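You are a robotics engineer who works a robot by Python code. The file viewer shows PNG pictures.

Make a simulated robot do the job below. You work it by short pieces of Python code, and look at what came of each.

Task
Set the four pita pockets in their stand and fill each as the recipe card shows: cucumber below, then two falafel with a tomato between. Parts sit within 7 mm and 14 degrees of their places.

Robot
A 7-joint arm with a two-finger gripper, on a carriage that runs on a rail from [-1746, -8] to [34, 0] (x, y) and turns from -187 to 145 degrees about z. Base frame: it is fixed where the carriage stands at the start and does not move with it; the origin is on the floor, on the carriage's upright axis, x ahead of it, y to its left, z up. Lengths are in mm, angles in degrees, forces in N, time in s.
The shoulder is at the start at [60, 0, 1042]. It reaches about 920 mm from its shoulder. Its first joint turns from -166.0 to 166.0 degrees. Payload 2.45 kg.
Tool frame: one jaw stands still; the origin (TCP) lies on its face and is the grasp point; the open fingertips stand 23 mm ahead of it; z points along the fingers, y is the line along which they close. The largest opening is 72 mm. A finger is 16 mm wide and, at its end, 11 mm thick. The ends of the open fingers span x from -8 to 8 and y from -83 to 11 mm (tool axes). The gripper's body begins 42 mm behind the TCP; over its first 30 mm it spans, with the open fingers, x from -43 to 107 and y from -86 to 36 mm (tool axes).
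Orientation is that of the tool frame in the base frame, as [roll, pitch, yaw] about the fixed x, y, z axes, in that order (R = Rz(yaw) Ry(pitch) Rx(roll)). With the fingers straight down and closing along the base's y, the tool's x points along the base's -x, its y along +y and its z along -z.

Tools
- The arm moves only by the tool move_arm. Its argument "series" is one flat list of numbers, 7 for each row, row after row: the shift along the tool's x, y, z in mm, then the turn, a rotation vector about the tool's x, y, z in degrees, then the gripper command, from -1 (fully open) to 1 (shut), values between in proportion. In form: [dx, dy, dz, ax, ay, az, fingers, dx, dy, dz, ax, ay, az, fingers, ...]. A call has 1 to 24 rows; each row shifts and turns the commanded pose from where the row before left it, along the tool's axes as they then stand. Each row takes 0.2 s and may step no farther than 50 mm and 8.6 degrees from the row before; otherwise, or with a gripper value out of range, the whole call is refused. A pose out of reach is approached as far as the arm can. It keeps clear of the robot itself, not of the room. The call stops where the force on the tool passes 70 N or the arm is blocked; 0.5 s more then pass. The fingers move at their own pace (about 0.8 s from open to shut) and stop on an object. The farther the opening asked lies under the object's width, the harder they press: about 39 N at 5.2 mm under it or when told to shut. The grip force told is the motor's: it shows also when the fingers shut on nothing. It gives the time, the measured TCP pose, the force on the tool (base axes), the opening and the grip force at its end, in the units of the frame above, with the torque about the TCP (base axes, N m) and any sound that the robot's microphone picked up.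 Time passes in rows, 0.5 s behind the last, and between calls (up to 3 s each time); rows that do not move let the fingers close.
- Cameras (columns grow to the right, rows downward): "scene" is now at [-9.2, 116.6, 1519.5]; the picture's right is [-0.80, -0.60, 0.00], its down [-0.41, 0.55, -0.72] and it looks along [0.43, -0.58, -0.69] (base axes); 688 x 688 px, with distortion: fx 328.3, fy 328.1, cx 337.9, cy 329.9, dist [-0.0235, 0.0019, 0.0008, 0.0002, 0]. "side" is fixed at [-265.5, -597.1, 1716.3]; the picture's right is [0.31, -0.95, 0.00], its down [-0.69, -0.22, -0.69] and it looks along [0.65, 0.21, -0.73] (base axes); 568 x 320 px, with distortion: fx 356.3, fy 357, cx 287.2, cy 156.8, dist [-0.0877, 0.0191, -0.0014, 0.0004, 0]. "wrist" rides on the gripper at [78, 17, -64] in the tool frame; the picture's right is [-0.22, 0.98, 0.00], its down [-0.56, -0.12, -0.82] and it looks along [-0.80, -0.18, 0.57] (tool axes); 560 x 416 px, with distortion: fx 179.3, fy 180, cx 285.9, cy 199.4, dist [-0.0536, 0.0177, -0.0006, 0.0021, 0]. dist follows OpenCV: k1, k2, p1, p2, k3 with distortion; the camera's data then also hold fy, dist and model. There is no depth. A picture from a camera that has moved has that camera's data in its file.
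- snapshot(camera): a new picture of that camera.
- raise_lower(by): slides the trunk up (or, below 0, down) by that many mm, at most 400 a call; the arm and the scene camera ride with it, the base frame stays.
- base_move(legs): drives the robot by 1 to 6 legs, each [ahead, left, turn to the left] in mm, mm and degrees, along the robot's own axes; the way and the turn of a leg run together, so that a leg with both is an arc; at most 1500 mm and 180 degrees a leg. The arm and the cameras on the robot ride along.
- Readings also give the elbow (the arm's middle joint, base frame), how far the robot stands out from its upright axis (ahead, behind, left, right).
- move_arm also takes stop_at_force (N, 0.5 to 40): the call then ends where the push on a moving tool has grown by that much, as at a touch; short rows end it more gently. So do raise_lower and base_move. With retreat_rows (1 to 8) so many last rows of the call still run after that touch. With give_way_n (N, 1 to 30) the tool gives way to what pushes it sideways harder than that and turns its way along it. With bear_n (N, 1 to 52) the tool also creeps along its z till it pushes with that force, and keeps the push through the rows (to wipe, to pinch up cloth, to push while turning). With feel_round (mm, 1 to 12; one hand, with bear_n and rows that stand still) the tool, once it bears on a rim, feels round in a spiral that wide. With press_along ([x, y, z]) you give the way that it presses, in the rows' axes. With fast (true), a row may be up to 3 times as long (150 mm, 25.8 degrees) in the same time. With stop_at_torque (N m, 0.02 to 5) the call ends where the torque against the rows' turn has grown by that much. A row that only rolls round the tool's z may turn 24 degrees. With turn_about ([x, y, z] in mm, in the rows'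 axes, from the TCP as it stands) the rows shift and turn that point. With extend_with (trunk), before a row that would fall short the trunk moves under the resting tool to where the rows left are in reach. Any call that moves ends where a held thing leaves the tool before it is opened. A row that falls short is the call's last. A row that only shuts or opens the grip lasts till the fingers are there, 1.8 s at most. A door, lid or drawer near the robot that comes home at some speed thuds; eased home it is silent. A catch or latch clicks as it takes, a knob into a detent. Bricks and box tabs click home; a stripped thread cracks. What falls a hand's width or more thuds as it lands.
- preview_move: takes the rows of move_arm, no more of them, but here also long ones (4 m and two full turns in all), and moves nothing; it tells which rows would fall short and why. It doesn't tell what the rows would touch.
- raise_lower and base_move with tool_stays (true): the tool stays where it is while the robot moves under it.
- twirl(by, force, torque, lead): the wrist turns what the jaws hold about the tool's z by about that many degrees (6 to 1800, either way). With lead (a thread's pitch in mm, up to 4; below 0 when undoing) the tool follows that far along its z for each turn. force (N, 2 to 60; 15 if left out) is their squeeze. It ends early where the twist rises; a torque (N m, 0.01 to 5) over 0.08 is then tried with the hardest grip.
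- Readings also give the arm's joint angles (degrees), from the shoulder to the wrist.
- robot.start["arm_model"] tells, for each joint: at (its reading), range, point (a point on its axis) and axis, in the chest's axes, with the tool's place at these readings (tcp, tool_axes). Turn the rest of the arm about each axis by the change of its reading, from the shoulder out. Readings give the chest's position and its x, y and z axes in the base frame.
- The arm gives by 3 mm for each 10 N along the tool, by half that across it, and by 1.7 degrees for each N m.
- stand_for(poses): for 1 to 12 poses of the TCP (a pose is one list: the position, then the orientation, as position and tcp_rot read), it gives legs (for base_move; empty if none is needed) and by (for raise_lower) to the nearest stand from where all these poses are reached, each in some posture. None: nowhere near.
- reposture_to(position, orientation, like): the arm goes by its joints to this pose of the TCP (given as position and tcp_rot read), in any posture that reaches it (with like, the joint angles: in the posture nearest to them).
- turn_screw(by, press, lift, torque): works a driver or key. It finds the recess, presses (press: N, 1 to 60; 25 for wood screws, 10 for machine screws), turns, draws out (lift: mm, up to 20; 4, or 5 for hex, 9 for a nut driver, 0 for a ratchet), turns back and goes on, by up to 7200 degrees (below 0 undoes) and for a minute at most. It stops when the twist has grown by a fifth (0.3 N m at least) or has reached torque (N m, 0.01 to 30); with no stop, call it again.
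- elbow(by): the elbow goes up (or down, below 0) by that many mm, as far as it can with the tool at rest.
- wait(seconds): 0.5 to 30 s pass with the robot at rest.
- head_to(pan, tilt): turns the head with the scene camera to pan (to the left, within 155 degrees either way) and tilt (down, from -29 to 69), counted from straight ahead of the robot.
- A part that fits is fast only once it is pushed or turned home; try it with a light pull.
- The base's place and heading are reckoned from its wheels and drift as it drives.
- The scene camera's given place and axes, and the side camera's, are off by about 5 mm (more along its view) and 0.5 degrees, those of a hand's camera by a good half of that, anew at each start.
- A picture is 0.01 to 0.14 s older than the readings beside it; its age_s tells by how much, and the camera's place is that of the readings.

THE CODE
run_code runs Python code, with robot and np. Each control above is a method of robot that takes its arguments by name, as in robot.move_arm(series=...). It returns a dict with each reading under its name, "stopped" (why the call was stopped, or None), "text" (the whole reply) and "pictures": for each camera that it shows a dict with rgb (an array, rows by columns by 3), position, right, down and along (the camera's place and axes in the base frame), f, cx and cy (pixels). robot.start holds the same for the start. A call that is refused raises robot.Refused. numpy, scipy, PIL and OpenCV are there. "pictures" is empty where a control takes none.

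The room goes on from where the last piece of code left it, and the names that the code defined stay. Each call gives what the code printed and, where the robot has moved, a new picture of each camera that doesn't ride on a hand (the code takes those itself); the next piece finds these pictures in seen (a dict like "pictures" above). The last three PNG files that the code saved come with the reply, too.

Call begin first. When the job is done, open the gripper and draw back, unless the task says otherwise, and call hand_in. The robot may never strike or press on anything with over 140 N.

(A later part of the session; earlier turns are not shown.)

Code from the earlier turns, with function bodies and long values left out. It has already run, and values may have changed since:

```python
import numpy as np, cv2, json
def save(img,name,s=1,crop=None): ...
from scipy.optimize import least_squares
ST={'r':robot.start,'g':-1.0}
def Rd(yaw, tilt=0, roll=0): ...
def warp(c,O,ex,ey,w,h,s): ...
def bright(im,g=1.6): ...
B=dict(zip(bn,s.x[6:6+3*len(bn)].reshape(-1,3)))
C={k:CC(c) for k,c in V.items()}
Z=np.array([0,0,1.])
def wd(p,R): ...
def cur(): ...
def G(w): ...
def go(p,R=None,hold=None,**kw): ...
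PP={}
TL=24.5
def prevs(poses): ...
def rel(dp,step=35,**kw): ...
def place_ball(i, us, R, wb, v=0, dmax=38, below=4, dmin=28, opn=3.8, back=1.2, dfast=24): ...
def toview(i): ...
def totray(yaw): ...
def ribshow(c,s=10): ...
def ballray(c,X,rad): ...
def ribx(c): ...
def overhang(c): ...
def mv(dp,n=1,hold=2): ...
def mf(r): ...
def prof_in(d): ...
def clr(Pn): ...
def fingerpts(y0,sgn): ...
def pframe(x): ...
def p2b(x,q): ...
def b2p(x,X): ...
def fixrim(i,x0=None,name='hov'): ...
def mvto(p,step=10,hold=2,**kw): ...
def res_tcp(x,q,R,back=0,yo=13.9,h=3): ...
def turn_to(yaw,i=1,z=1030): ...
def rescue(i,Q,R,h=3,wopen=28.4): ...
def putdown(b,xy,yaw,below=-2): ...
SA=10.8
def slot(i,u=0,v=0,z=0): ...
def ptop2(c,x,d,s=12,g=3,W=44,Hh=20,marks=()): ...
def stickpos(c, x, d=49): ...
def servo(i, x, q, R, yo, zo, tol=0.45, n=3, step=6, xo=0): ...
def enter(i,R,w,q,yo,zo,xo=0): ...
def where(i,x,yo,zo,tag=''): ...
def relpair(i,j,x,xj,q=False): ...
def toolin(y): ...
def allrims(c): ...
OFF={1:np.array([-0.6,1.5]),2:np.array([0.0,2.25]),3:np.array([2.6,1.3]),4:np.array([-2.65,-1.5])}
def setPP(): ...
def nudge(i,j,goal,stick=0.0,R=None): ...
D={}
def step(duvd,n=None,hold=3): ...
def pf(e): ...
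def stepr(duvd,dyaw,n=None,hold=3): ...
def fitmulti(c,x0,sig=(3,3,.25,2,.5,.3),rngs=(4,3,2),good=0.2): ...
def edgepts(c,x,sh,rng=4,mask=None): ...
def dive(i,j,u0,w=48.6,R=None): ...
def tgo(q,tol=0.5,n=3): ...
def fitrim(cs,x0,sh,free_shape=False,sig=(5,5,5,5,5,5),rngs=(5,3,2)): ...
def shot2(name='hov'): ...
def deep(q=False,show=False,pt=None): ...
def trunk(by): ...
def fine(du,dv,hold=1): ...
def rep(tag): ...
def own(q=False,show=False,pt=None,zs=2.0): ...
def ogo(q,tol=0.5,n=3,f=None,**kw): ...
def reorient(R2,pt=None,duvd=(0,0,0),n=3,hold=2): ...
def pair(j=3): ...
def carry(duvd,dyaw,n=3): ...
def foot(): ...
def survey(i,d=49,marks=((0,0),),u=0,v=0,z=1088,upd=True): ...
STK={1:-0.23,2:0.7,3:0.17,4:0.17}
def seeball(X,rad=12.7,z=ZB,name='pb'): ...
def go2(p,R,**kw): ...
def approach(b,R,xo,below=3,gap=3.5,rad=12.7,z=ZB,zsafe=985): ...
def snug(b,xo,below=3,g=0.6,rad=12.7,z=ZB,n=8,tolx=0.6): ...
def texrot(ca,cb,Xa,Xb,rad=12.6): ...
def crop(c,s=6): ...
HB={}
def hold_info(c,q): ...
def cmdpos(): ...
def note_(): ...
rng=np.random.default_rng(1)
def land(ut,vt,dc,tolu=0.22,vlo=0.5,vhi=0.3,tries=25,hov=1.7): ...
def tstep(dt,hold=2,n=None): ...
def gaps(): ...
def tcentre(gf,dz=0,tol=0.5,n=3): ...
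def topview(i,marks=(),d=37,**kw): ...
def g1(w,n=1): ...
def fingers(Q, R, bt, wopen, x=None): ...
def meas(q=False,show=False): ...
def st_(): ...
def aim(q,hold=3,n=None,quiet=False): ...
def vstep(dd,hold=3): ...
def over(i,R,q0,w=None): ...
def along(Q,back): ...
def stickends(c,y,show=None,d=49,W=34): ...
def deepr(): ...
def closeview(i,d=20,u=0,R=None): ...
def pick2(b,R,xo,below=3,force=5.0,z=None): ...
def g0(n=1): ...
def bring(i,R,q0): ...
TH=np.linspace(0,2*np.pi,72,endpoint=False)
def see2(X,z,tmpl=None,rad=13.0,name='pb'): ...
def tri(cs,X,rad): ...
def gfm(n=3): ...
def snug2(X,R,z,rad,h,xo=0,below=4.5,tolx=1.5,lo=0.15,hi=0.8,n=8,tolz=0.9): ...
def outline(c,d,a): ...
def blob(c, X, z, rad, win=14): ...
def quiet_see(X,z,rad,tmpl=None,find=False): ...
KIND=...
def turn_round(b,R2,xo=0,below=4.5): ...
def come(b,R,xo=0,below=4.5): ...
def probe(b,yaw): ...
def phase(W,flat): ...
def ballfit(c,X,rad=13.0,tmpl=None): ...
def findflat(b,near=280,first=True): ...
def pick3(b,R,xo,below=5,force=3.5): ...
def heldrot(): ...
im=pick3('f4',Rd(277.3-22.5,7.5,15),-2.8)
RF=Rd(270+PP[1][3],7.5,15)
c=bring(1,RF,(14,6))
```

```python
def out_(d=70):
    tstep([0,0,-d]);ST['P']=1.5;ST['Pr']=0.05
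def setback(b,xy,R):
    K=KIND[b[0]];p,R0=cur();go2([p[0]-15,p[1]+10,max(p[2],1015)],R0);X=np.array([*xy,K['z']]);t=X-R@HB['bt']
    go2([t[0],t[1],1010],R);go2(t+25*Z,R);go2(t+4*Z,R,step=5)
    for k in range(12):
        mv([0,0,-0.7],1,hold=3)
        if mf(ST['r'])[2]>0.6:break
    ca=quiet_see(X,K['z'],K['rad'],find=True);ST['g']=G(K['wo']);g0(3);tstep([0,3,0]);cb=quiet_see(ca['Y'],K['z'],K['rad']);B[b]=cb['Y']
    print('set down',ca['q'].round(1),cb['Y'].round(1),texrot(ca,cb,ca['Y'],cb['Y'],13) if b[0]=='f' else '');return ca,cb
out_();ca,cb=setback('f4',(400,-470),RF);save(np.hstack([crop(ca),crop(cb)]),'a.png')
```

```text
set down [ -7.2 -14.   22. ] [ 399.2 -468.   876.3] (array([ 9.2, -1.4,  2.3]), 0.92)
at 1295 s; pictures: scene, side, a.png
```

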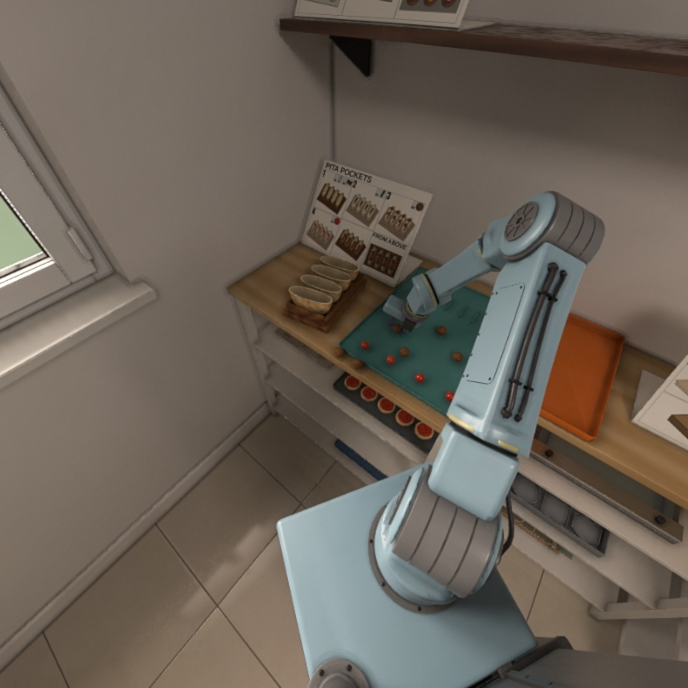

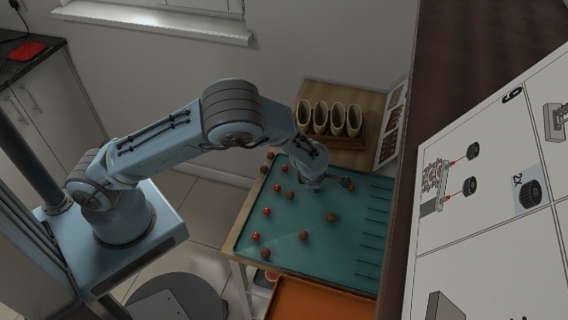

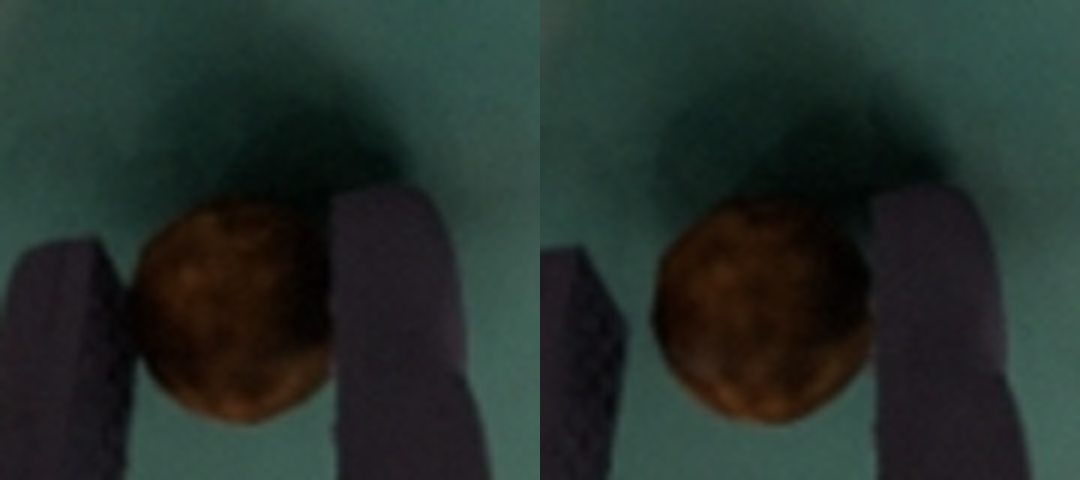

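```python
def pick4(b,R,xo,wf,below=5,force=3.5,tries=4,lim=1.8):
    K=KIND[b[0]]
    for k in range(tries):
        turn_round(b,R,xo,below);cr=quiet_see(B[b],K['z'],K['rad']);B[b]=cr['Y']
        c0=snug2(B[b],R,K['z'],K['rad'],wf/2+0.63,xo=xo,below=below,tolx=0.55,lo=0.1,hi=0.8,n=14,tolz=0.7)
        ST['g']=G(wf-force/7.5);g0(4);gf=gfm(5);c2=quiet_see(c0['Y'],K['z'],K['rad'],tmpl=c0['r'])
        r0=texrot(cr,c0,cr['Y'],c0['Y'],13)[0] if b[0]=='f' else np.zeros(3);r2=texrot(cr,c2,cr['Y'],c2['Y'],13)[0] if b[0]=='f' else np.zeros(3)
        wn=wf-force/7.5+gf/7.5
        print('gf %.1f width %.2f'%(gf,wn),'before',c0['q'].round(2),r0,'held',c2['q'].round(2),r2)
        if 1.8<gf<6 and abs(r2[0])<lim and abs(r2[1])<3.5:break
        wf=wn if gf>0.8 else wf-0.7;ST['g']=G(K['wo']);g0(3);B[b]=c2['Y']
    else: raise Exception('no clean grip')
    q=c2['q'];HB.update(c=c2,bt=np.array([q[0],0.65*-(wn/2+0.63)+0.35*(q[1]-0.3),q[2]]),w=wn,hq=c2['q'],b=b,rot=r2);p,R1=c2['tcp'];d=R1.T@(c2['Y']-c2['position']);HB['dir']=d/np.linalg.norm(d);print('bt',HB['bt'])
    return np.hstack([crop(cr),crop(c2)])
im=pick4('f4',RF,-2.8,25.4);save(im,'a.png')
```

```text
gf 4.9 width 25.58 before [ -3.26 -14.06  19.43] [-1.1 -0.3 -0.3] held [ -3.02 -13.58  19.34] [-1.7  0.1  0. ]
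bt [ -3.02 -13.58  19.34]
at 1300 s; pictures: scene, side, a.png
```

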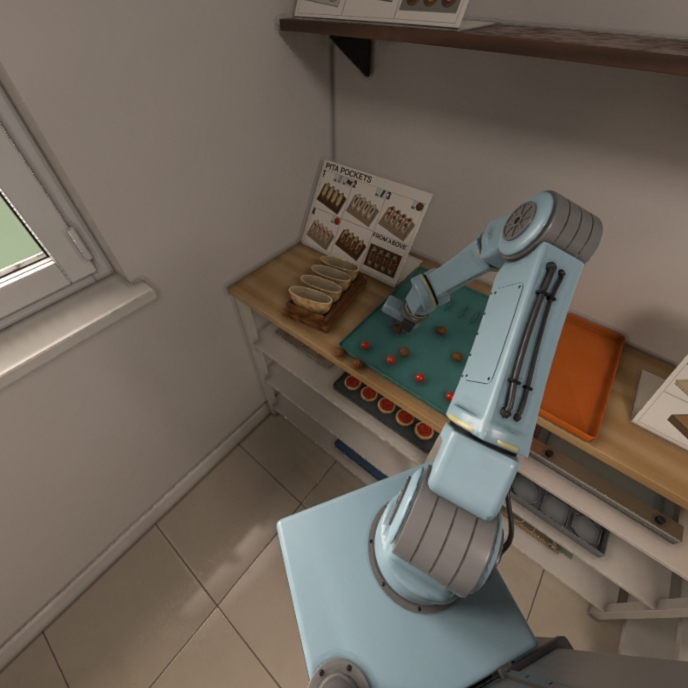

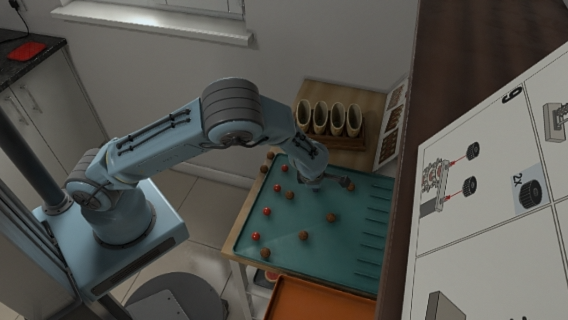

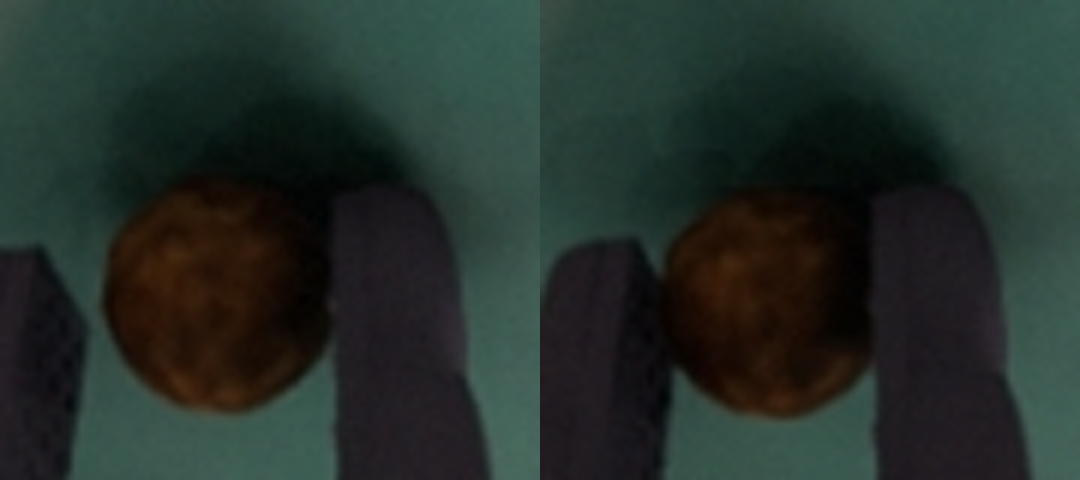

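```python
def descend(i,R,ut,vt,sg):
    c=bring(i,R,(ut-sg*6 if sg>0 else ut,vt+3));D['ks']=[];note_()
    zt=pframe(D['x'])[1].T@R[:,2];zt=zt/zt[2]
    for d,f in ((0,0.45),(16,0.4),(26,0.2),(30,0),(32,0)): aim(np.array([ut,vt,35.2])+(d-35.2)*np.array([zt[0]*f,zt[1]*f,1]),quiet=d<26)
def touch(ut,vt):
    for d in np.arange(33.2,39,0.7):
        aim([ut,vt,d])
        if D['F'][2]>0.75:break
    return D['tx'][2]
descend(1,RF,20.9,1.9,1);dc=touch(20.9,1.9);print(dc)
def cap(c,s=8): return cv2.resize(bright(c['rgb'],3.0)[165:215,240:310],None,fx=s,fy=s,interpolation=cv2.INTER_CUBIC)
save(cap(C['hov']),'a.png')
```

```text
err [ 2.15  0.98 -1.17] [ 0.   -0.    0.06]
turn in grip (array([-0.3,  0.3, -0. ]), 0.93) 26.3 5.5
  aim [20.42  2.17 26.  ] ball [19.01  2.76 26.34] F [-0.17, -0.1, 0.06] pita [1.62 1.39] yaw 3.61 roll [-0.5 -0.1]
  aim [20.9  1.9 30. ] ball [20.15  1.47 30.77] F [0.27, 0.08, 0.17] pita [1.58 1.42] yaw 3.63 roll [-0.2 -0.1]
  aim [20.9  1.9 32. ] ball [20.21  1.57 32.32] F [0.01, -0.27, 0.01] pita [1.74 1.4 ] yaw 3.63 roll [-0.3 -0.1]
  aim [20.9  1.9 33.2] ball [20.28  1.62 33.38] F [-0.06, 0.01, -0.25] pita [1.59 1.41] yaw 3.54 roll [-0.3 -0.1]
  aim [20.9  1.9 33.9] ball [20.22  1.56 33.34] F [0.23, -0.22, 0.15] pita [1.65 1.44] yaw 3.59 roll [-0.3 -0.1]
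  aim [20.9  1.9 34.6] ball [20.23  1.63 34.4 ] F [0.19, -0.38, -0.03] pita [1.71 1.37] yaw 3.69 roll [-0.3 -0.1]
  aim [20.9  1.9 35.3] ball [20.25  1.57 35.38] F [0.56, 0.38, 0.08] pita [1.74 1.45] yaw 3.58 roll [-0.4 -0. ]
  aim [20.9  1.9 36. ] ball [20.91  1.92 36.19] F [-0.5, -0.5, 1.74] pita [1.73 1.46] yaw 3.61 roll [-0.3 -0. ]
36.18742651140553
at 1318 s; pictures: scene, side, a.png
```

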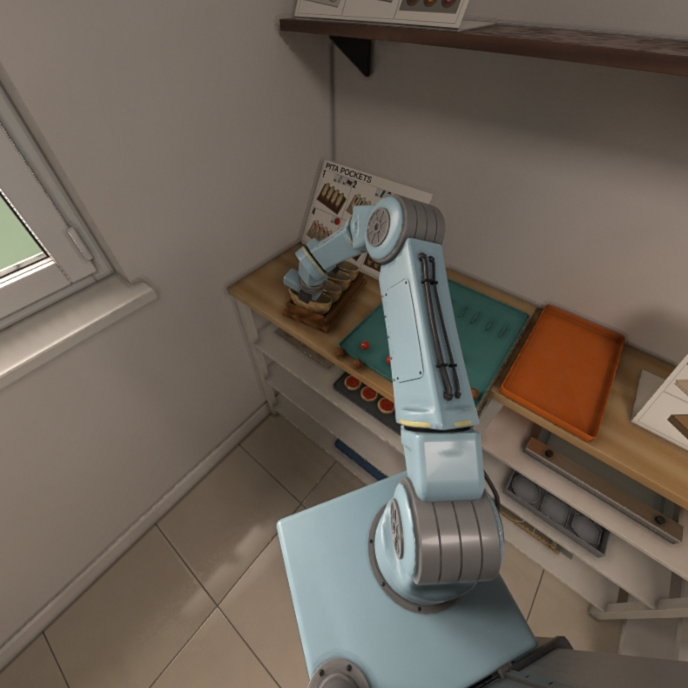

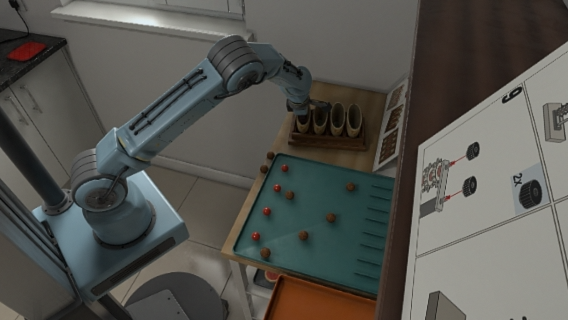

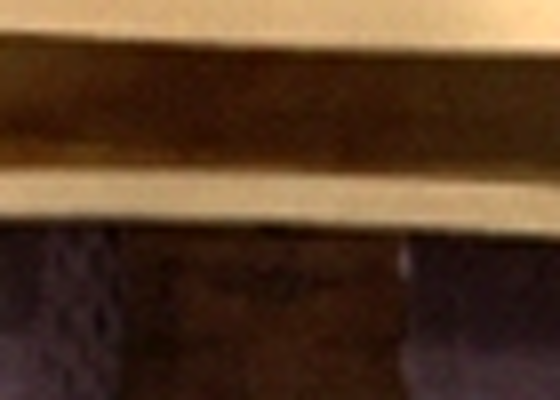

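```python
vstep(-3.6)
v=0.0
for k in range(8):
    aim([20.5,v,32.5]);yw=D['x'][3]-D['y'][3]+PP[2][3]-SA
    if yw<0.9:break
    v-=0.8 if yw>3.2 else 0.45
```

```text
dz -3.6 ball [21.04  1.95 33.27] F [-0.03, -0.02, -0.18] pita [1.64 1.48] yaw 3.61 roll [-0.3 -0.1]
  aim [20.5  0.  32.5] ball [19.88 -0.94 33.34] F [0.19, 0.01, 0.15] pita [1.77 1.46] yaw 3.69 roll [-0.2 -0.1]
  aim [20.5 -0.8 32.5] ball [19.9  -0.9  34.32] F [0.1, -0.13, 0.09] pita [1.75 1.51] yaw 3.56 roll [-0.3 -0.1]
  aim [20.5 -1.6 32.5] ball [19.94 -0.88 34.3 ] F [-0.16, 0.36, 0.11] pita [1.77 1.5 ] yaw 3.53 roll [-0.3 -0. ]
  aim [20.5 -2.4 32.5] ball [20.27 -1.7  33.34] F [0.33, 0.26, 0.06] pita [2.   1.39] yaw 3.54 roll [-0.4  0.1]
  aim [20.5 -3.2 32.5] ball [20.44 -2.49 33.73] F [-0.25, 0.18, -0.03] pita [2.47 1.64] yaw 1.08 roll [-0.2  0.1]
  aim [20.5  -3.65 32.5 ] ball [20.61 -2.86 33.81] F [0.11, 0.04, -0.11] pita [2.81 1.63] yaw -0.47 roll [-0.2 -0. ]
at 1325 s; pictures: scene, side
```

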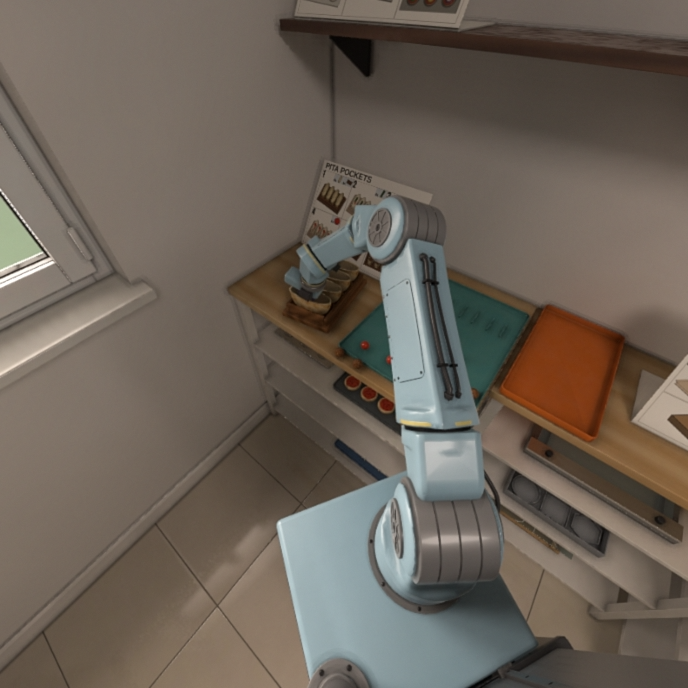

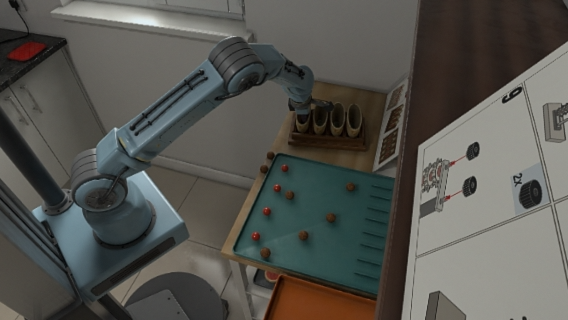

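```python
def land(ut,vt,dc,tolu=0.22,vlo=0.5,vhi=0.4,tries=30,hov=2.6,verbose=False):
    sg=np.sign(vt);P0=(D['off'] if D['i']<4 else np.array([0.,0])).copy()
    good=lambda m=0: abs(D['tx'][0]-ut)<tolu+m and -vlo-m<(D['tx'][1]-vt)*sg<vhi+m
    def vs(dd):
        step([0,0,dd],n=1,hold=3);meas(q=True)
        if verbose:print('   dz',round(dd,2),'ball',D['tx'].round(2),st_())
    bias=np.zeros(2)
    for k in range(tries):
        if D['tx'][2]>dc-1.5: vs(-(hov-(dc-D['tx'][2]))-0.2-max(D['F'][2],0)*0.3)
        if not good():
            e=np.array([ut,vt])-D['tx'][:2];bias=np.clip(0.6*bias+0.35*e,-.7,.7);dz=rng.normal(0,0.35,2)+bias
            aim([ut+dz[0],vt+np.clip(dz[1]*sg,-.8,.6)*sg,dc-hov+rng.uniform(-.5,.4)],hold=2,quiet=not verbose)
            if not good():continue
        for m in range(9):
            gap=dc-D['tx'][2]
            if gap<0.35 and D['F'][2]>0.45 or gap<-0.1: break
            vs(min(1.0,max(0.35,gap)))
            if not good(0.06):break
        if good(0.06) and dc-D['tx'][2]<0.35:
            print('landed after',k+1,'ball',D['tx'].round(2),st_());return True
    print('not landed',D['tx'].round(2),st_());return False
aim([21.0,1.5,32.5]);D['ks']=[];note_()
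land(21.4,2.3,36.1,verbose=True)
```

```text
aim [21.   1.5 32.5] ball [20.58  1.53 32.41] F [0.05, -0.02, -0.17] pita [2.7  1.65] yaw -0.52 roll [-0.2 -0.1]
  aim [21.92  2.39 33.41] ball [21.03  2.88 33.44] F [0.06, 0.34, 0.1] pita [2.61 1.64] yaw -0.56 roll [-0.3 -0.2]
  aim [21.76  2.3  33.77] ball [22.37  2.59 33.44] F [-0.03, 0.02, 0.33] pita [2.54 1.62] yaw -0.48 roll [-0.2 -0.1]
  aim [21.    2.15 33.76] ball [20.98  1.81 32.67] F [0.06, -0.15, -0.45] pita [2.53 1.6 ] yaw -0.51 roll [-0.2 -0.2]
  aim [21.42  2.43 33.68] ball [20.55  2.7  33.65] F [0.11, -0.35, -0.63] pita [2.56 1.64] yaw -0.48 roll [-0.2 -0.2]
  aim [21.55  2.43 33.61] ball [20.99  1.78 32.64] F [0.42, -0.48, 0.41] pita [2.62 1.64] yaw -0.49 roll [-0.2 -0.1]
  aim [21.85  2.15 33.72] ball [21.    1.75 34.22] F [-0.46, 0.05, 0.03] pita [2.57 1.64] yaw -0.47 roll [-0.3 -0.1]
  aim [21.57  2.88 33.77] ball [20.99  1.76 34.18] F [-0.04, 0.2, -0.04] pita [2.48 1.63] yaw -0.51 roll [-0.3 -0.2]
  aim [22.07  2.64 33.42] ball [21.86  2.31 34.24] F [0.18, 0.28, -0.24] pita [2.63 1.6 ] yaw -0.45 roll [-0.3 -0.1]
  aim [21.34  2.52 33.58] ball [21.83  2.3  34.23] F [0.23, -0.32, 0.15] pita [2.65 1.58] yaw -0.43 roll [-0.2 -0.1]
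  aim [20.93  2.04 33.25] ball [20.91  1.8  34.26] F [0.22, -0.24, -0.11] pita [2.53 1.6 ] yaw -0.46 roll [-0.2 -0.2]
  aim [21.34  2.63 33.72] ball [20.45  2.58 35.24] F [-0.01, 0.08, -0.18] pita [2.71 1.67] yaw -0.43 roll [-0.2 -0.1]
   dz -1.94 ball [21.58  2.75 32.91] F [-0.18, -0.05, 0.04] pita [2.7  1.65] yaw -0.52 roll [-0.2 -0.1]
  aim [20.82  2.38 33.43] ball [21.51  2.56 34.32] F [0.23, 0.01, -0.1] pita [2.65 1.63] yaw -0.47 roll [-0.3 -0.1]
   dz 1.0 ball [21.49  2.59 35.88] F [0.19, -0.01, -0.05] pita [2.53 1.64] yaw -0.42 roll [-0.2 -0.1]
   dz 0.35 ball [21.51  2.56 35.82] F [-0.21, 0.04, -0.2] pita [2.54 1.66] yaw -0.41 roll [-0.2 -0.1]
   dz 0.35 ball [21.29  1.95 35.81] F [-0.2, -0.32, -0.13] pita [2.66 1.59] yaw -0.37 roll [-0.3 -0.1]
   dz 0.35 ball [21.29  1.91 35.8 ] F [-0.07, -0.13, -0.12] pita [2.7  1.59] yaw -0.34 roll [-0.3 -0. ]
   dz 0.35 ball [21.33  1.95 36.12] F [0.16, -0.14, 1.25] pita [2.64 1.66] yaw -0.57 roll [-0.3 -0.1]
landed after 12 ball [21.33  1.95 36.12] F [0.16, -0.14, 1.25] pita [2.64 1.66] yaw -0.57 roll [-0.3 -0.1]
at 1340 s; pictures: scene, side
```

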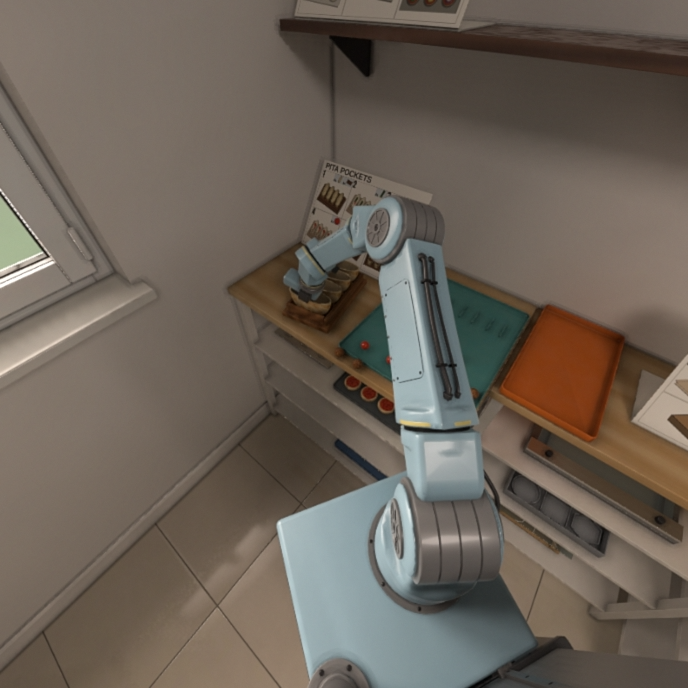

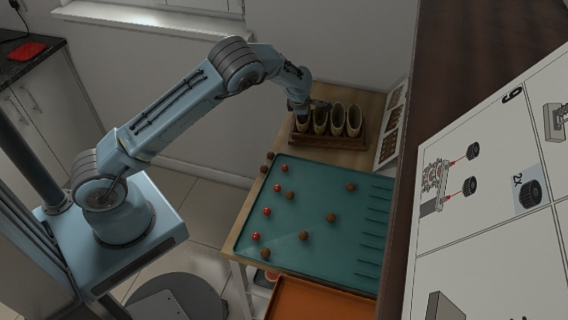

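```python
def gaps(tag=''):
    meas(q=True);R=C['hov']['tcp'][1];e=R.T@(pframe(D['x'])[1]@(HB['rest']-D['tx']));w=1-ST['g'];w=w*36
    print('  %s gap fixed %.2f moving %.2f  x %.2f z %.2f'%(tag,-e[1],w-HB['w']+e[1],e[0],e[2]),st_());return e
def pstep(dy,dz,dv=0,hold=2,n=None):
    # along the tool's y and back along its z, but with no drift across the pocket
    R=cur()[1];e=pframe(D['x'])[1].T@(R@[0,dy,dz]);e[1]=dv;L=np.linalg.norm(e);mv(pframe(D['x'])[1]@e,n or int(np.ceil(L/(1.5 if L<6 else 5))),hold=hold)
HB['rest']=D['tx'].copy()
ST['g']=G(HB['w']+4.0);g0(4);gaps('open')
pstep(1.9,0);gaps('away')
```

```text
open gap fixed -0.08 moving 4.08  x 0.10 z -0.11 F [-0.06, -0.17, 0.08] pita [2.63 1.67] yaw -0.44 roll [-0.3 -0.1]
  away gap fixed 2.36 moving 1.64  x -0.13 z 0.54 F [-0.31, -0.49, 0.1] pita [2.68 1.6 ] yaw -0.35 roll [-0.2 -0. ]
at 1342 s; pictures: scene, side
```

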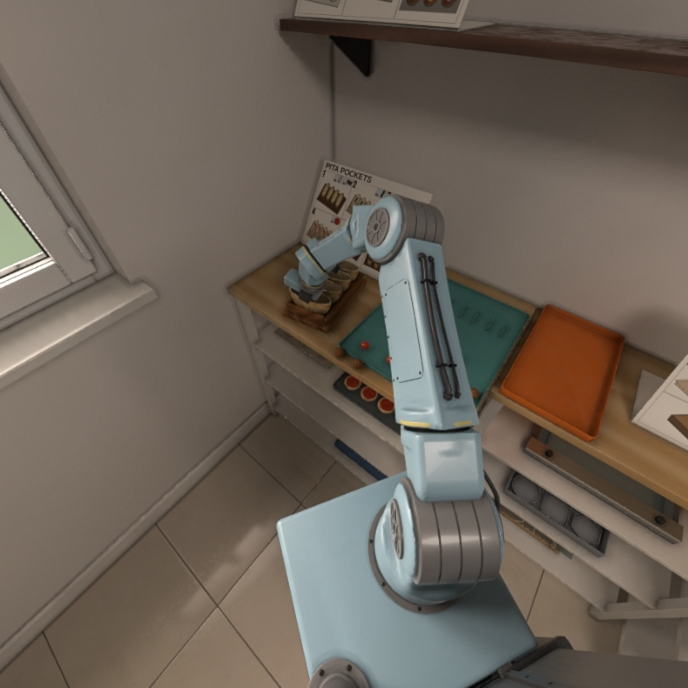

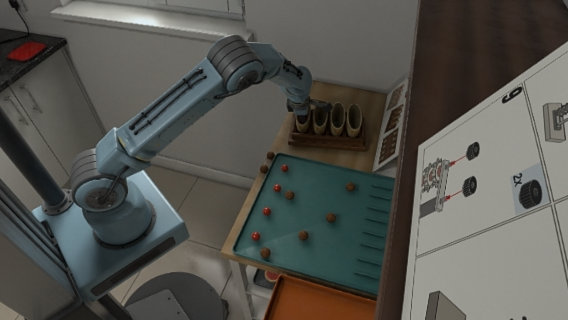

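```python
ST['g']=G(HB['w']+7.5);g0(3);gaps('wider')
pstep(1.0,-4);gaps('up');pstep(0,-12);gaps('up');pstep(0,-25,hold=1);gaps('up')
def leave():
    i=D['i']
    if i<4:OFF[i]=D['off'].copy();PP[i][3]=PP[D['j']][3]+D['x'][3]-D['y'][3];setPP()
    pstep(0,-35,hold=0);ST['P']=1.5;ST['Pr']=0.05
leave()
c,x,im=topview(1,marks=((21.33,1.95,13.2),),d=36.1);save(im,'a.png')
```

```text
wider gap fixed 2.29 moving 5.21  x -0.10 z 0.54 F [0.11, -0.07, -0.2] pita [2.71 1.6 ] yaw -0.35 roll [-0.2 -0. ]
  up gap fixed 2.21 moving 5.29  x -1.14 z 4.30 F [-0.58, 0.23, 0.08] pita [2.59 1.67] yaw -0.52 roll [-0.2 -0.1]
  up gap fixed 2.75 moving 4.75  x -2.10 z 16.01 F [-0.07, -0.21, 0.13] pita [2.78 1.56] yaw -0.29 roll [-0.4  0. ]
  up gap fixed 2.08 moving 5.42  x -4.30 z 40.91 F [0, 0, 0] pita [2.65 1.61] yaw -0.38 roll [-0.3 -0. ]
   err [ 0.05 -0.82  2.05] [ 0.06  0.1  -0.05]
pita 1 [  1.29   1.4  945.87] yaw -0.5 [-0.  0.] 0.13 48 stick [-8.1  0.3 30.2 13.8]
at 1360 s; pictures: scene, side, a.png
```

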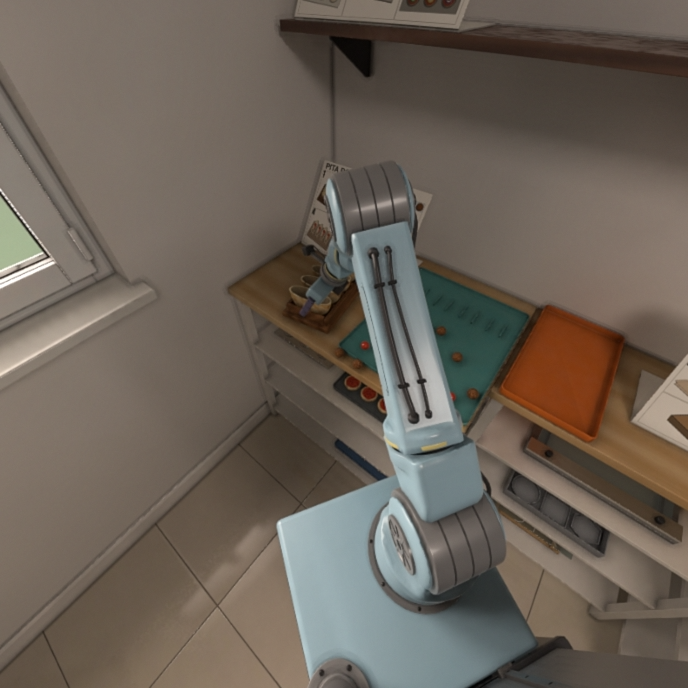

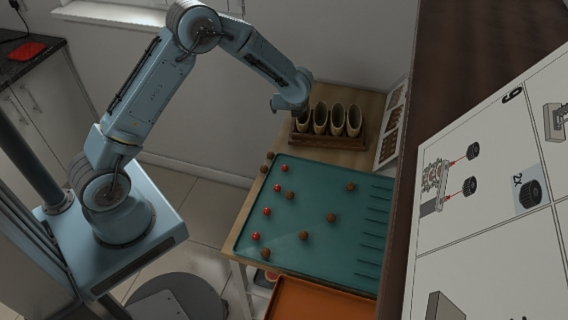

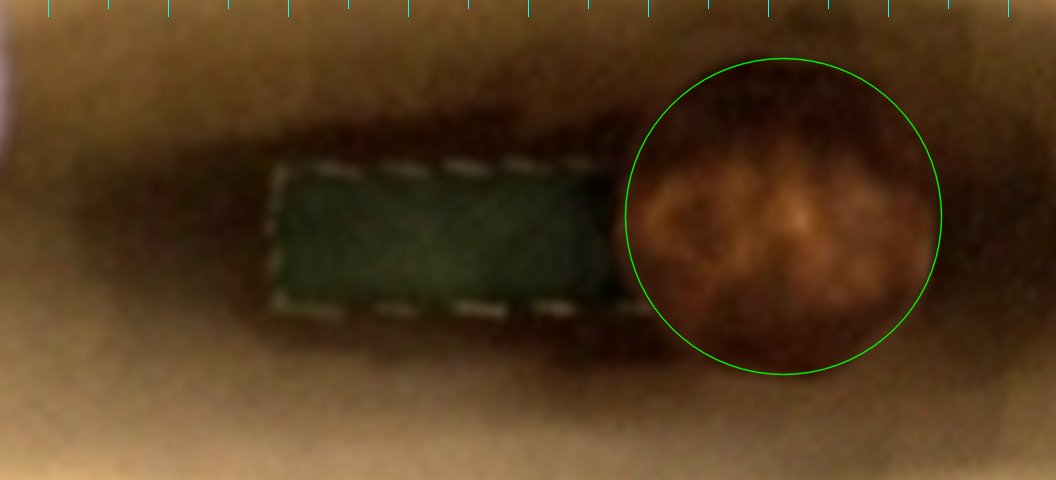

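```python
def avgshot(n=4):
    cs=[shot2('av') for k in range(n)];c=cs[0];c['rgb']=np.mean([k['rgb'] for k in cs],0).round().astype(np.uint8);return c
def ballview(c,y,Q,rad=13.2,s=14,W=20,g=4.0,marks=True):
    # picture on the plane through the ball's centre square to the line of sight; u to the right
    X=p2b(y,Q);d=X-np.array(c['position']);d/=np.linalg.norm(d);M=pframe(y)[1];e1=M[:,0]-d*(d@M[:,0]);e1/=np.linalg.norm(e1);e2=np.cross(d,e1)
    im=warp(c,X-W*e1-W*e2,e1,e2,2*W,2*W,s).astype(float);im=(255*np.clip(im/255*g,0,1)**0.75).astype(np.uint8)
    for k in range(0,360,6):cv2.circle(im,(int((W+rad*np.cos(np.radians(k)))*s),int((W+rad*np.sin(np.radians(k)))*s)),1,(0,255,255),-1)
    return im
go(slot(2,-50,0,1030),Rd(SA+10,10),q=True);turn_to(280,1)
ims=[]
for u in (20,-2):
    t,R=closeview(1,d=-25,u=u)
    if u==20:go2(t+[-10,10,20],R,w=48.6);go2(t,R)
    t,R=closeview(1,d=32,u=u);go2(t,R);c=avgshot();y,e,m=fitmulti(c,PP[1],sig=(4,4,2,2,.3,.3),rngs=(14,6,3,2));print(e,m,b2p(y,c['position']))
    sh=[];o,lum=stickends(c,y,sh);print(o);ims.append(ballview(c,y,[20.9,2.0,36.1]))
save(np.hstack(ims),'a.png');save(sh[0],'s.png',1.6)
```

```text
0.11934835591790331 45 [ 21.01 -30.   -57.74]
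[-22.6   6.4  -8.1]
0.14988212085107733 53 [  0.45 -27.77 -57.2 ]
[-22.8   8.   -7.4]
at 1372 s; pictures: scene, side, a.png, s.png
```

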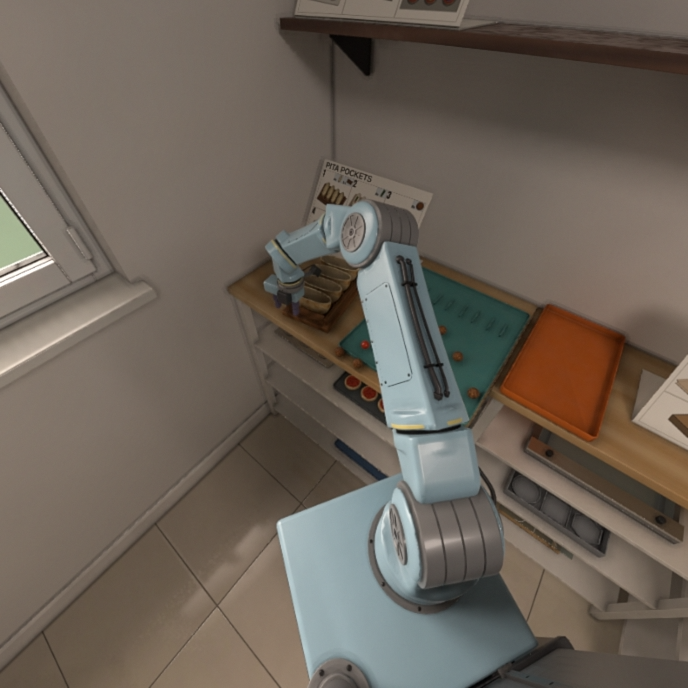

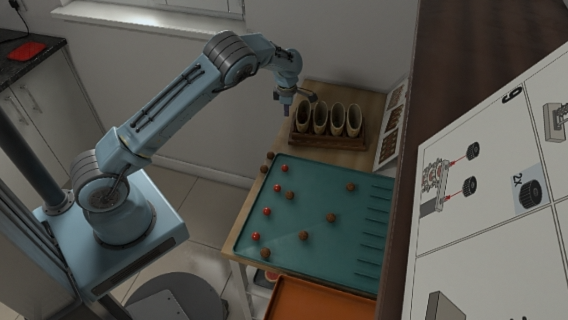

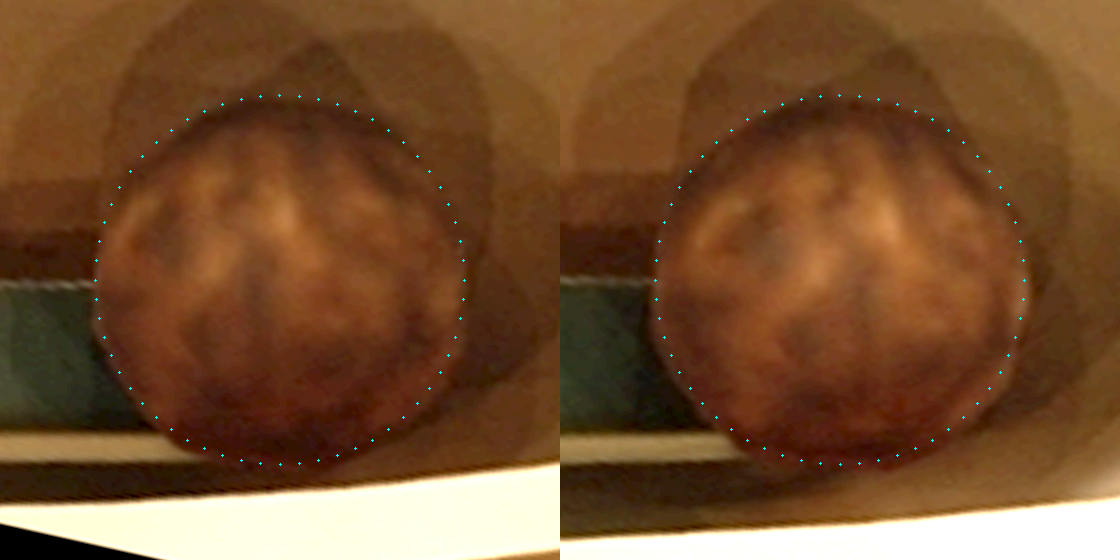

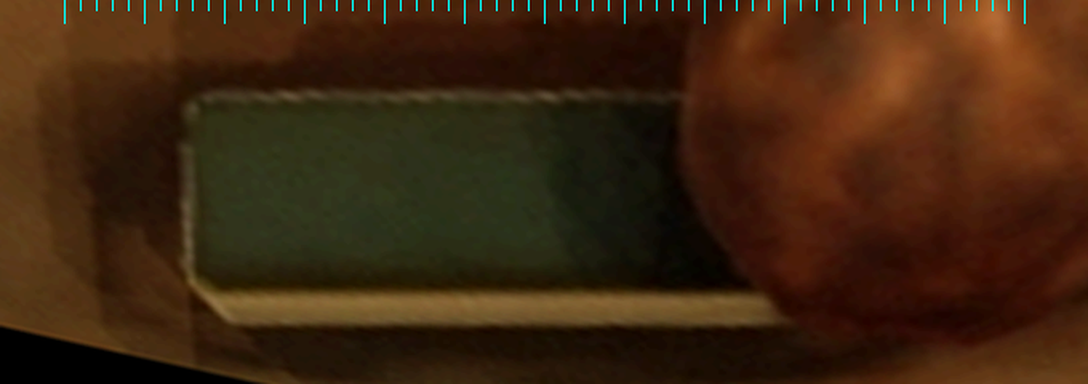

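```python
def regrip(i,R,Q,wf,xo=-2.8):
    HB['bt']=np.array([xo,-(wf/2+0.63),19.4]);HB['w']=wf;HB['rest']=np.array(Q,float)
    zt=pframe(PP[i])[1].T@R[:,2];zt=zt/zt[2];yt=pframe(PP[i])[1].T@R[:,1]
    path=lambda d,g:HB['rest']+(d-Q[2])*np.array([zt[0],0,1])+g*yt
    over(i,R,path(-35,3.5),w=wf+7.5)
    for d,g in ((-5,3.5),(12,3.5),(22,3.5),(29,3.3),(Q[2],3.0)): aim(path(d,g),quiet=True)
    gaps('in')
    for k in range(10):
        e=gaps('snug')
        if 0.1<-e[1]<0.9 and abs(e[0])<0.8 and abs(e[2])<0.8:break
        g=max(0.5,-e[1]-1.6);aim(path(Q[2],g)+rng.normal(0,0.2,3),quiet=True)
    ST['g']=G(wf-0.6);g0(4);gf=gfm(4);e=gaps('held gf %.1f'%gf);assert gf>1.5
    HB['bt']=HB['bt']+[e[0],0,e[2]]
rel(60*Z,q=True)
regrip(1,RF,[20.9,1.7,36.2],25.58)
vstep(-3);pstep(0,-15,dv=-0.5);meas();pstep(0,-25);meas();leave()
ca,cb=setback('f4',(400,-470),RF);tstep([0,0,-60])
```

```text
in gap fixed 2.73 moving 4.77  x 0.00 z 0.02 F [-0.1, 0.1, -0.14] pita [2.68 1.68] yaw -0.52 roll [-0.1 -0.1]
  snug gap fixed 2.70 moving 4.80  x -0.00 z 0.03 F [-0.1, 0.1, -0.14] pita [2.64 1.7 ] yaw -0.54 roll [-0.1 -0.1]
  snug gap fixed 1.50 moving 6.00  x -0.32 z -0.39 F [-0.07, -0.26, 0.2] pita [2.67 1.63] yaw -0.47 roll [-0.1 -0.1]
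  snug gap fixed 0.75 moving 6.75  x -0.17 z -0.49 F [-0.27, -0.19, -0.06] pita [2.89 1.86] yaw -0.48 roll [-0.1 -0. ]
  held gf 4.8 gap fixed 0.52 moving -1.12  x 0.04 z -0.20 F [-0.25, -0.21, 0.1] pita [2.86 1.56] yaw -0.25 roll [-0.2 -0.1]
   dz -3 ball [20.39  1.67 33.3 ] F [-0.12, -0.17, 0.07] pita [2.73 1.58] yaw -0.30 roll [-0.2 -0.2]
  ball [17.37  1.03 18.17] F [0.18, 0.29, -0.07] pita [2.88 1.52] yaw -0.17 roll [-0.4 -0.2]
  ball [10.99  1.16 -6.11] F [0.52, -0.01, -0.22] pita [2.88 1.49] yaw -0.17 roll [-0.2 -0.2]
set down [ -1.2 -13.   16.7] [ 397.5 -472.3  876.3] (array([ 3.1, -0.5,  0.7]), 0.9)
at 1412 s; pictures: scene, side
```

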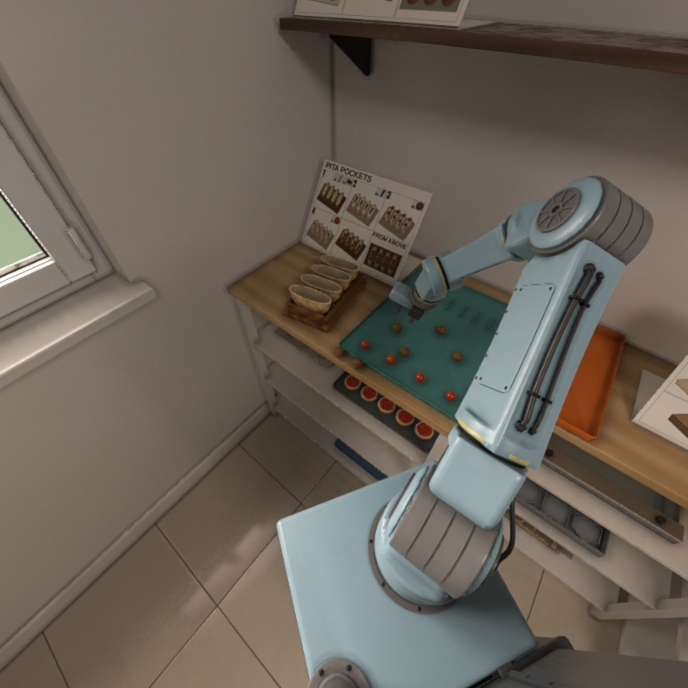

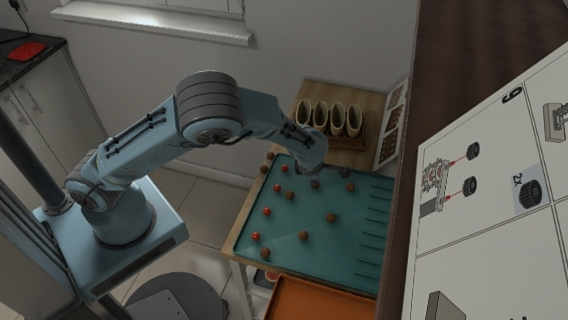

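```python
go([480,-450,1015],Rd(280),q=True)
HB['bt']=np.array([0,-27.5,TL]);over(1,Rd(270+SA),[-0.45,-0.4,-22],w=55)
for d in (10,30,42,47,50):aim([-0.45,-0.4,d],quiet=d<47)
def footxy(): 
    r=np.radians(D['x'][4:]-D['y'][4:]+[0.2,0]);return D['off']+65*np.array([-r[1],r[0]])
def deepr(): deep(q=True);print('  tool',D['tx'].round(2),st_(),'foot',footxy().round(2))
stepr([-1.0,-0.6,1.6],0);deepr()
for k in range(6):
    e=np.array([0.8,0.4])-footxy();tilt=np.abs(D['x'][4:]-D['y'][4:]+[0.2,0]).max()
    if np.abs(e).max()<0.6:break
    e=e/max(1,np.linalg.norm(e)/1.1)
    stepr([e[0],e[1],-0.8 if tilt>0.8 else np.clip(51.6-D['tx'][2],-0.5,0.3)],0);deepr()
```

```text
aim [-0.45 -0.4  47.  ] ball [-0.46 -0.14 45.66] F [-0.33, 0.01, 0.31] pita [3.07 1.62] yaw -0.16 roll [-0.2 -0. ]
  aim [-0.45 -0.4  50.  ] ball [ 0.93 -0.59 49.32] F [0.33, -0.34, -0.34] pita [3.04 1.64] yaw -0.14 roll [-0.2 -0. ]
  tool [-0.41 -0.55 50.97] F [0.12, -0.15, 0.02] pita [3.03 1.69] yaw -0.26 roll [-0.2 -0. ] foot [3.08 1.65]
  tool [-1.13 -1.01 50.94] F [0.03, -0.08, 0.28] pita [3.01 1.64] yaw -0.16 roll [-0.3  0. ] foot [2.98 1.52]
  tool [-0.16 -0.11 52.15] F [0.59, 0.31, 1.18] pita [1.22 0.36] yaw -0.22 roll [ 0.6 -1.3] foot [2.7  1.24]
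  tool [-1.72 -1.64 50.28] F [-0.04, -0.3, 0.29] pita [0.86 0.98] yaw -0.04 roll [-0.1 -0.1] foot [0.92 1.05]
  tool [-1.94 -1.54 50.25] F [0.52, -0.24, 0.48] pita [0.21 0.57] yaw 0.20 roll [-0.  -0.1] foot [0.33 0.79]
at 1428 s; pictures: scene, side
```

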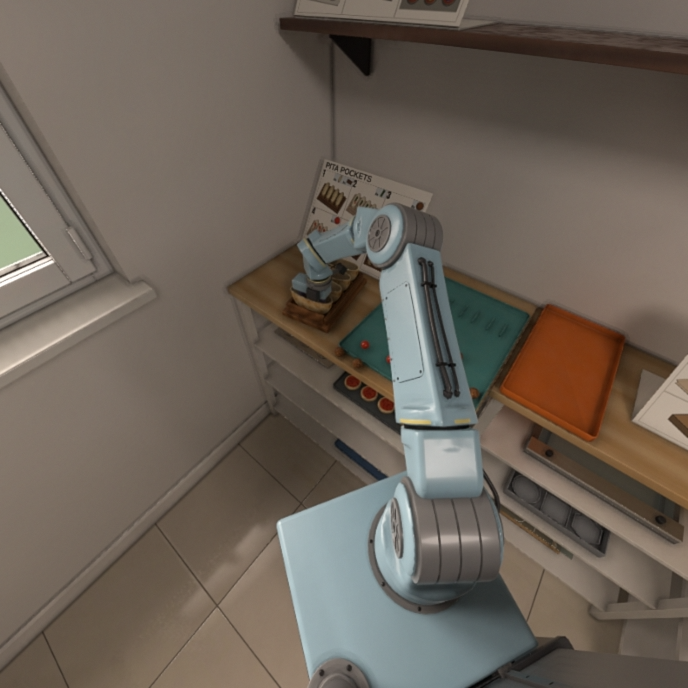

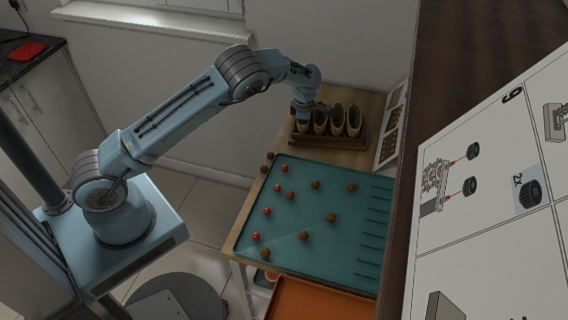

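```python
stepr([1.3,1.1,-4],0);deepr();OFF[1]=D['off'].copy();PP[1][3]=PP[2][3]+D['x'][3]-D['y'][3];setPP()
print('stick 2',stickends(C['hov'],D['y'])[0])
mv([0,0,72],6);ST['P']=1.5;ST['Pr']=0.05
t,R=closeview(1,d=-25);go2(t,R);t,R=closeview(1,d=33);go2(t,R)
c=avgshot(3);y,e,m=fitmulti(c,PP[1],sig=(4,4,2,2,.3,.3),rngs=(14,6,3,2));o,lum=stickends(c,y);print('stick 1',o);STK[1]=o[2]
rel(70*Z,q=True);go([480,-450,1015],Rd(280),q=True)
RF=Rd(280.8,7.5,15);come('f4',RF,-2.8,5);im=pick4('f4',RF,-2.8,25.55);save(im,'a.png')
```

```text
tool [-1.25 -1.26 48.27] F [-0.1, 0.03, 0.32] pita [0.25 0.63] yaw 0.25 roll [-0.2 -0. ] foot [0.27 0.68]
stick 2 [-24.6   23.3   -0.65]
stick 1 [-22.8  23.    0.1]
   err [-0.1   1.15 -2.5 ] [-0.07  0.1  -0.11]
gf 5.0 width 25.74 before [ -3.34 -13.79  19.59] [-0.6 -0.4 -1.1] held [ -3.07 -13.23  19.5 ] [-3.7 -0.2 -0.2]
gf 4.0 width 25.82 before [ -2.33 -13.84  19.58] [-1.1  0.1 -0. ] held [ -2.96 -13.49  19.39] [-4.3  0.2  0.2]
gf 3.9 width 25.87 before [ -2.99 -13.77  19.4 ] [-0.6  0.   0.2] held [ -3.43 -13.56  19.28] [-1.9 -0.6  0.4]
gf 3.9 width 25.92 before [ -3.14 -13.85  19.04] [-0.7 -0.   0.1] held [ -3.38 -13.32  18.86] [-2.6 -0.  -0.3]
Traceback (most recent call last):
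  File "code175", line 7, in <module>
    RF=Rd(280.8,7.5,15);come('f4',RF,-2.8,5);im=pick4('f4',RF,-2.8,25.55);save(im,'a.png')
                                                ~~~~~^^^^^^^^^^^^^^^^^^^^
  File "code166", line 12, in pick4
    else: raise Exception('no clean grip')
          ^^^^^^^^^^^^^^^^^^^^^^^^^^^^^^^^
Exception: no clean grip
at 1466 s; pictures: scene, side
```

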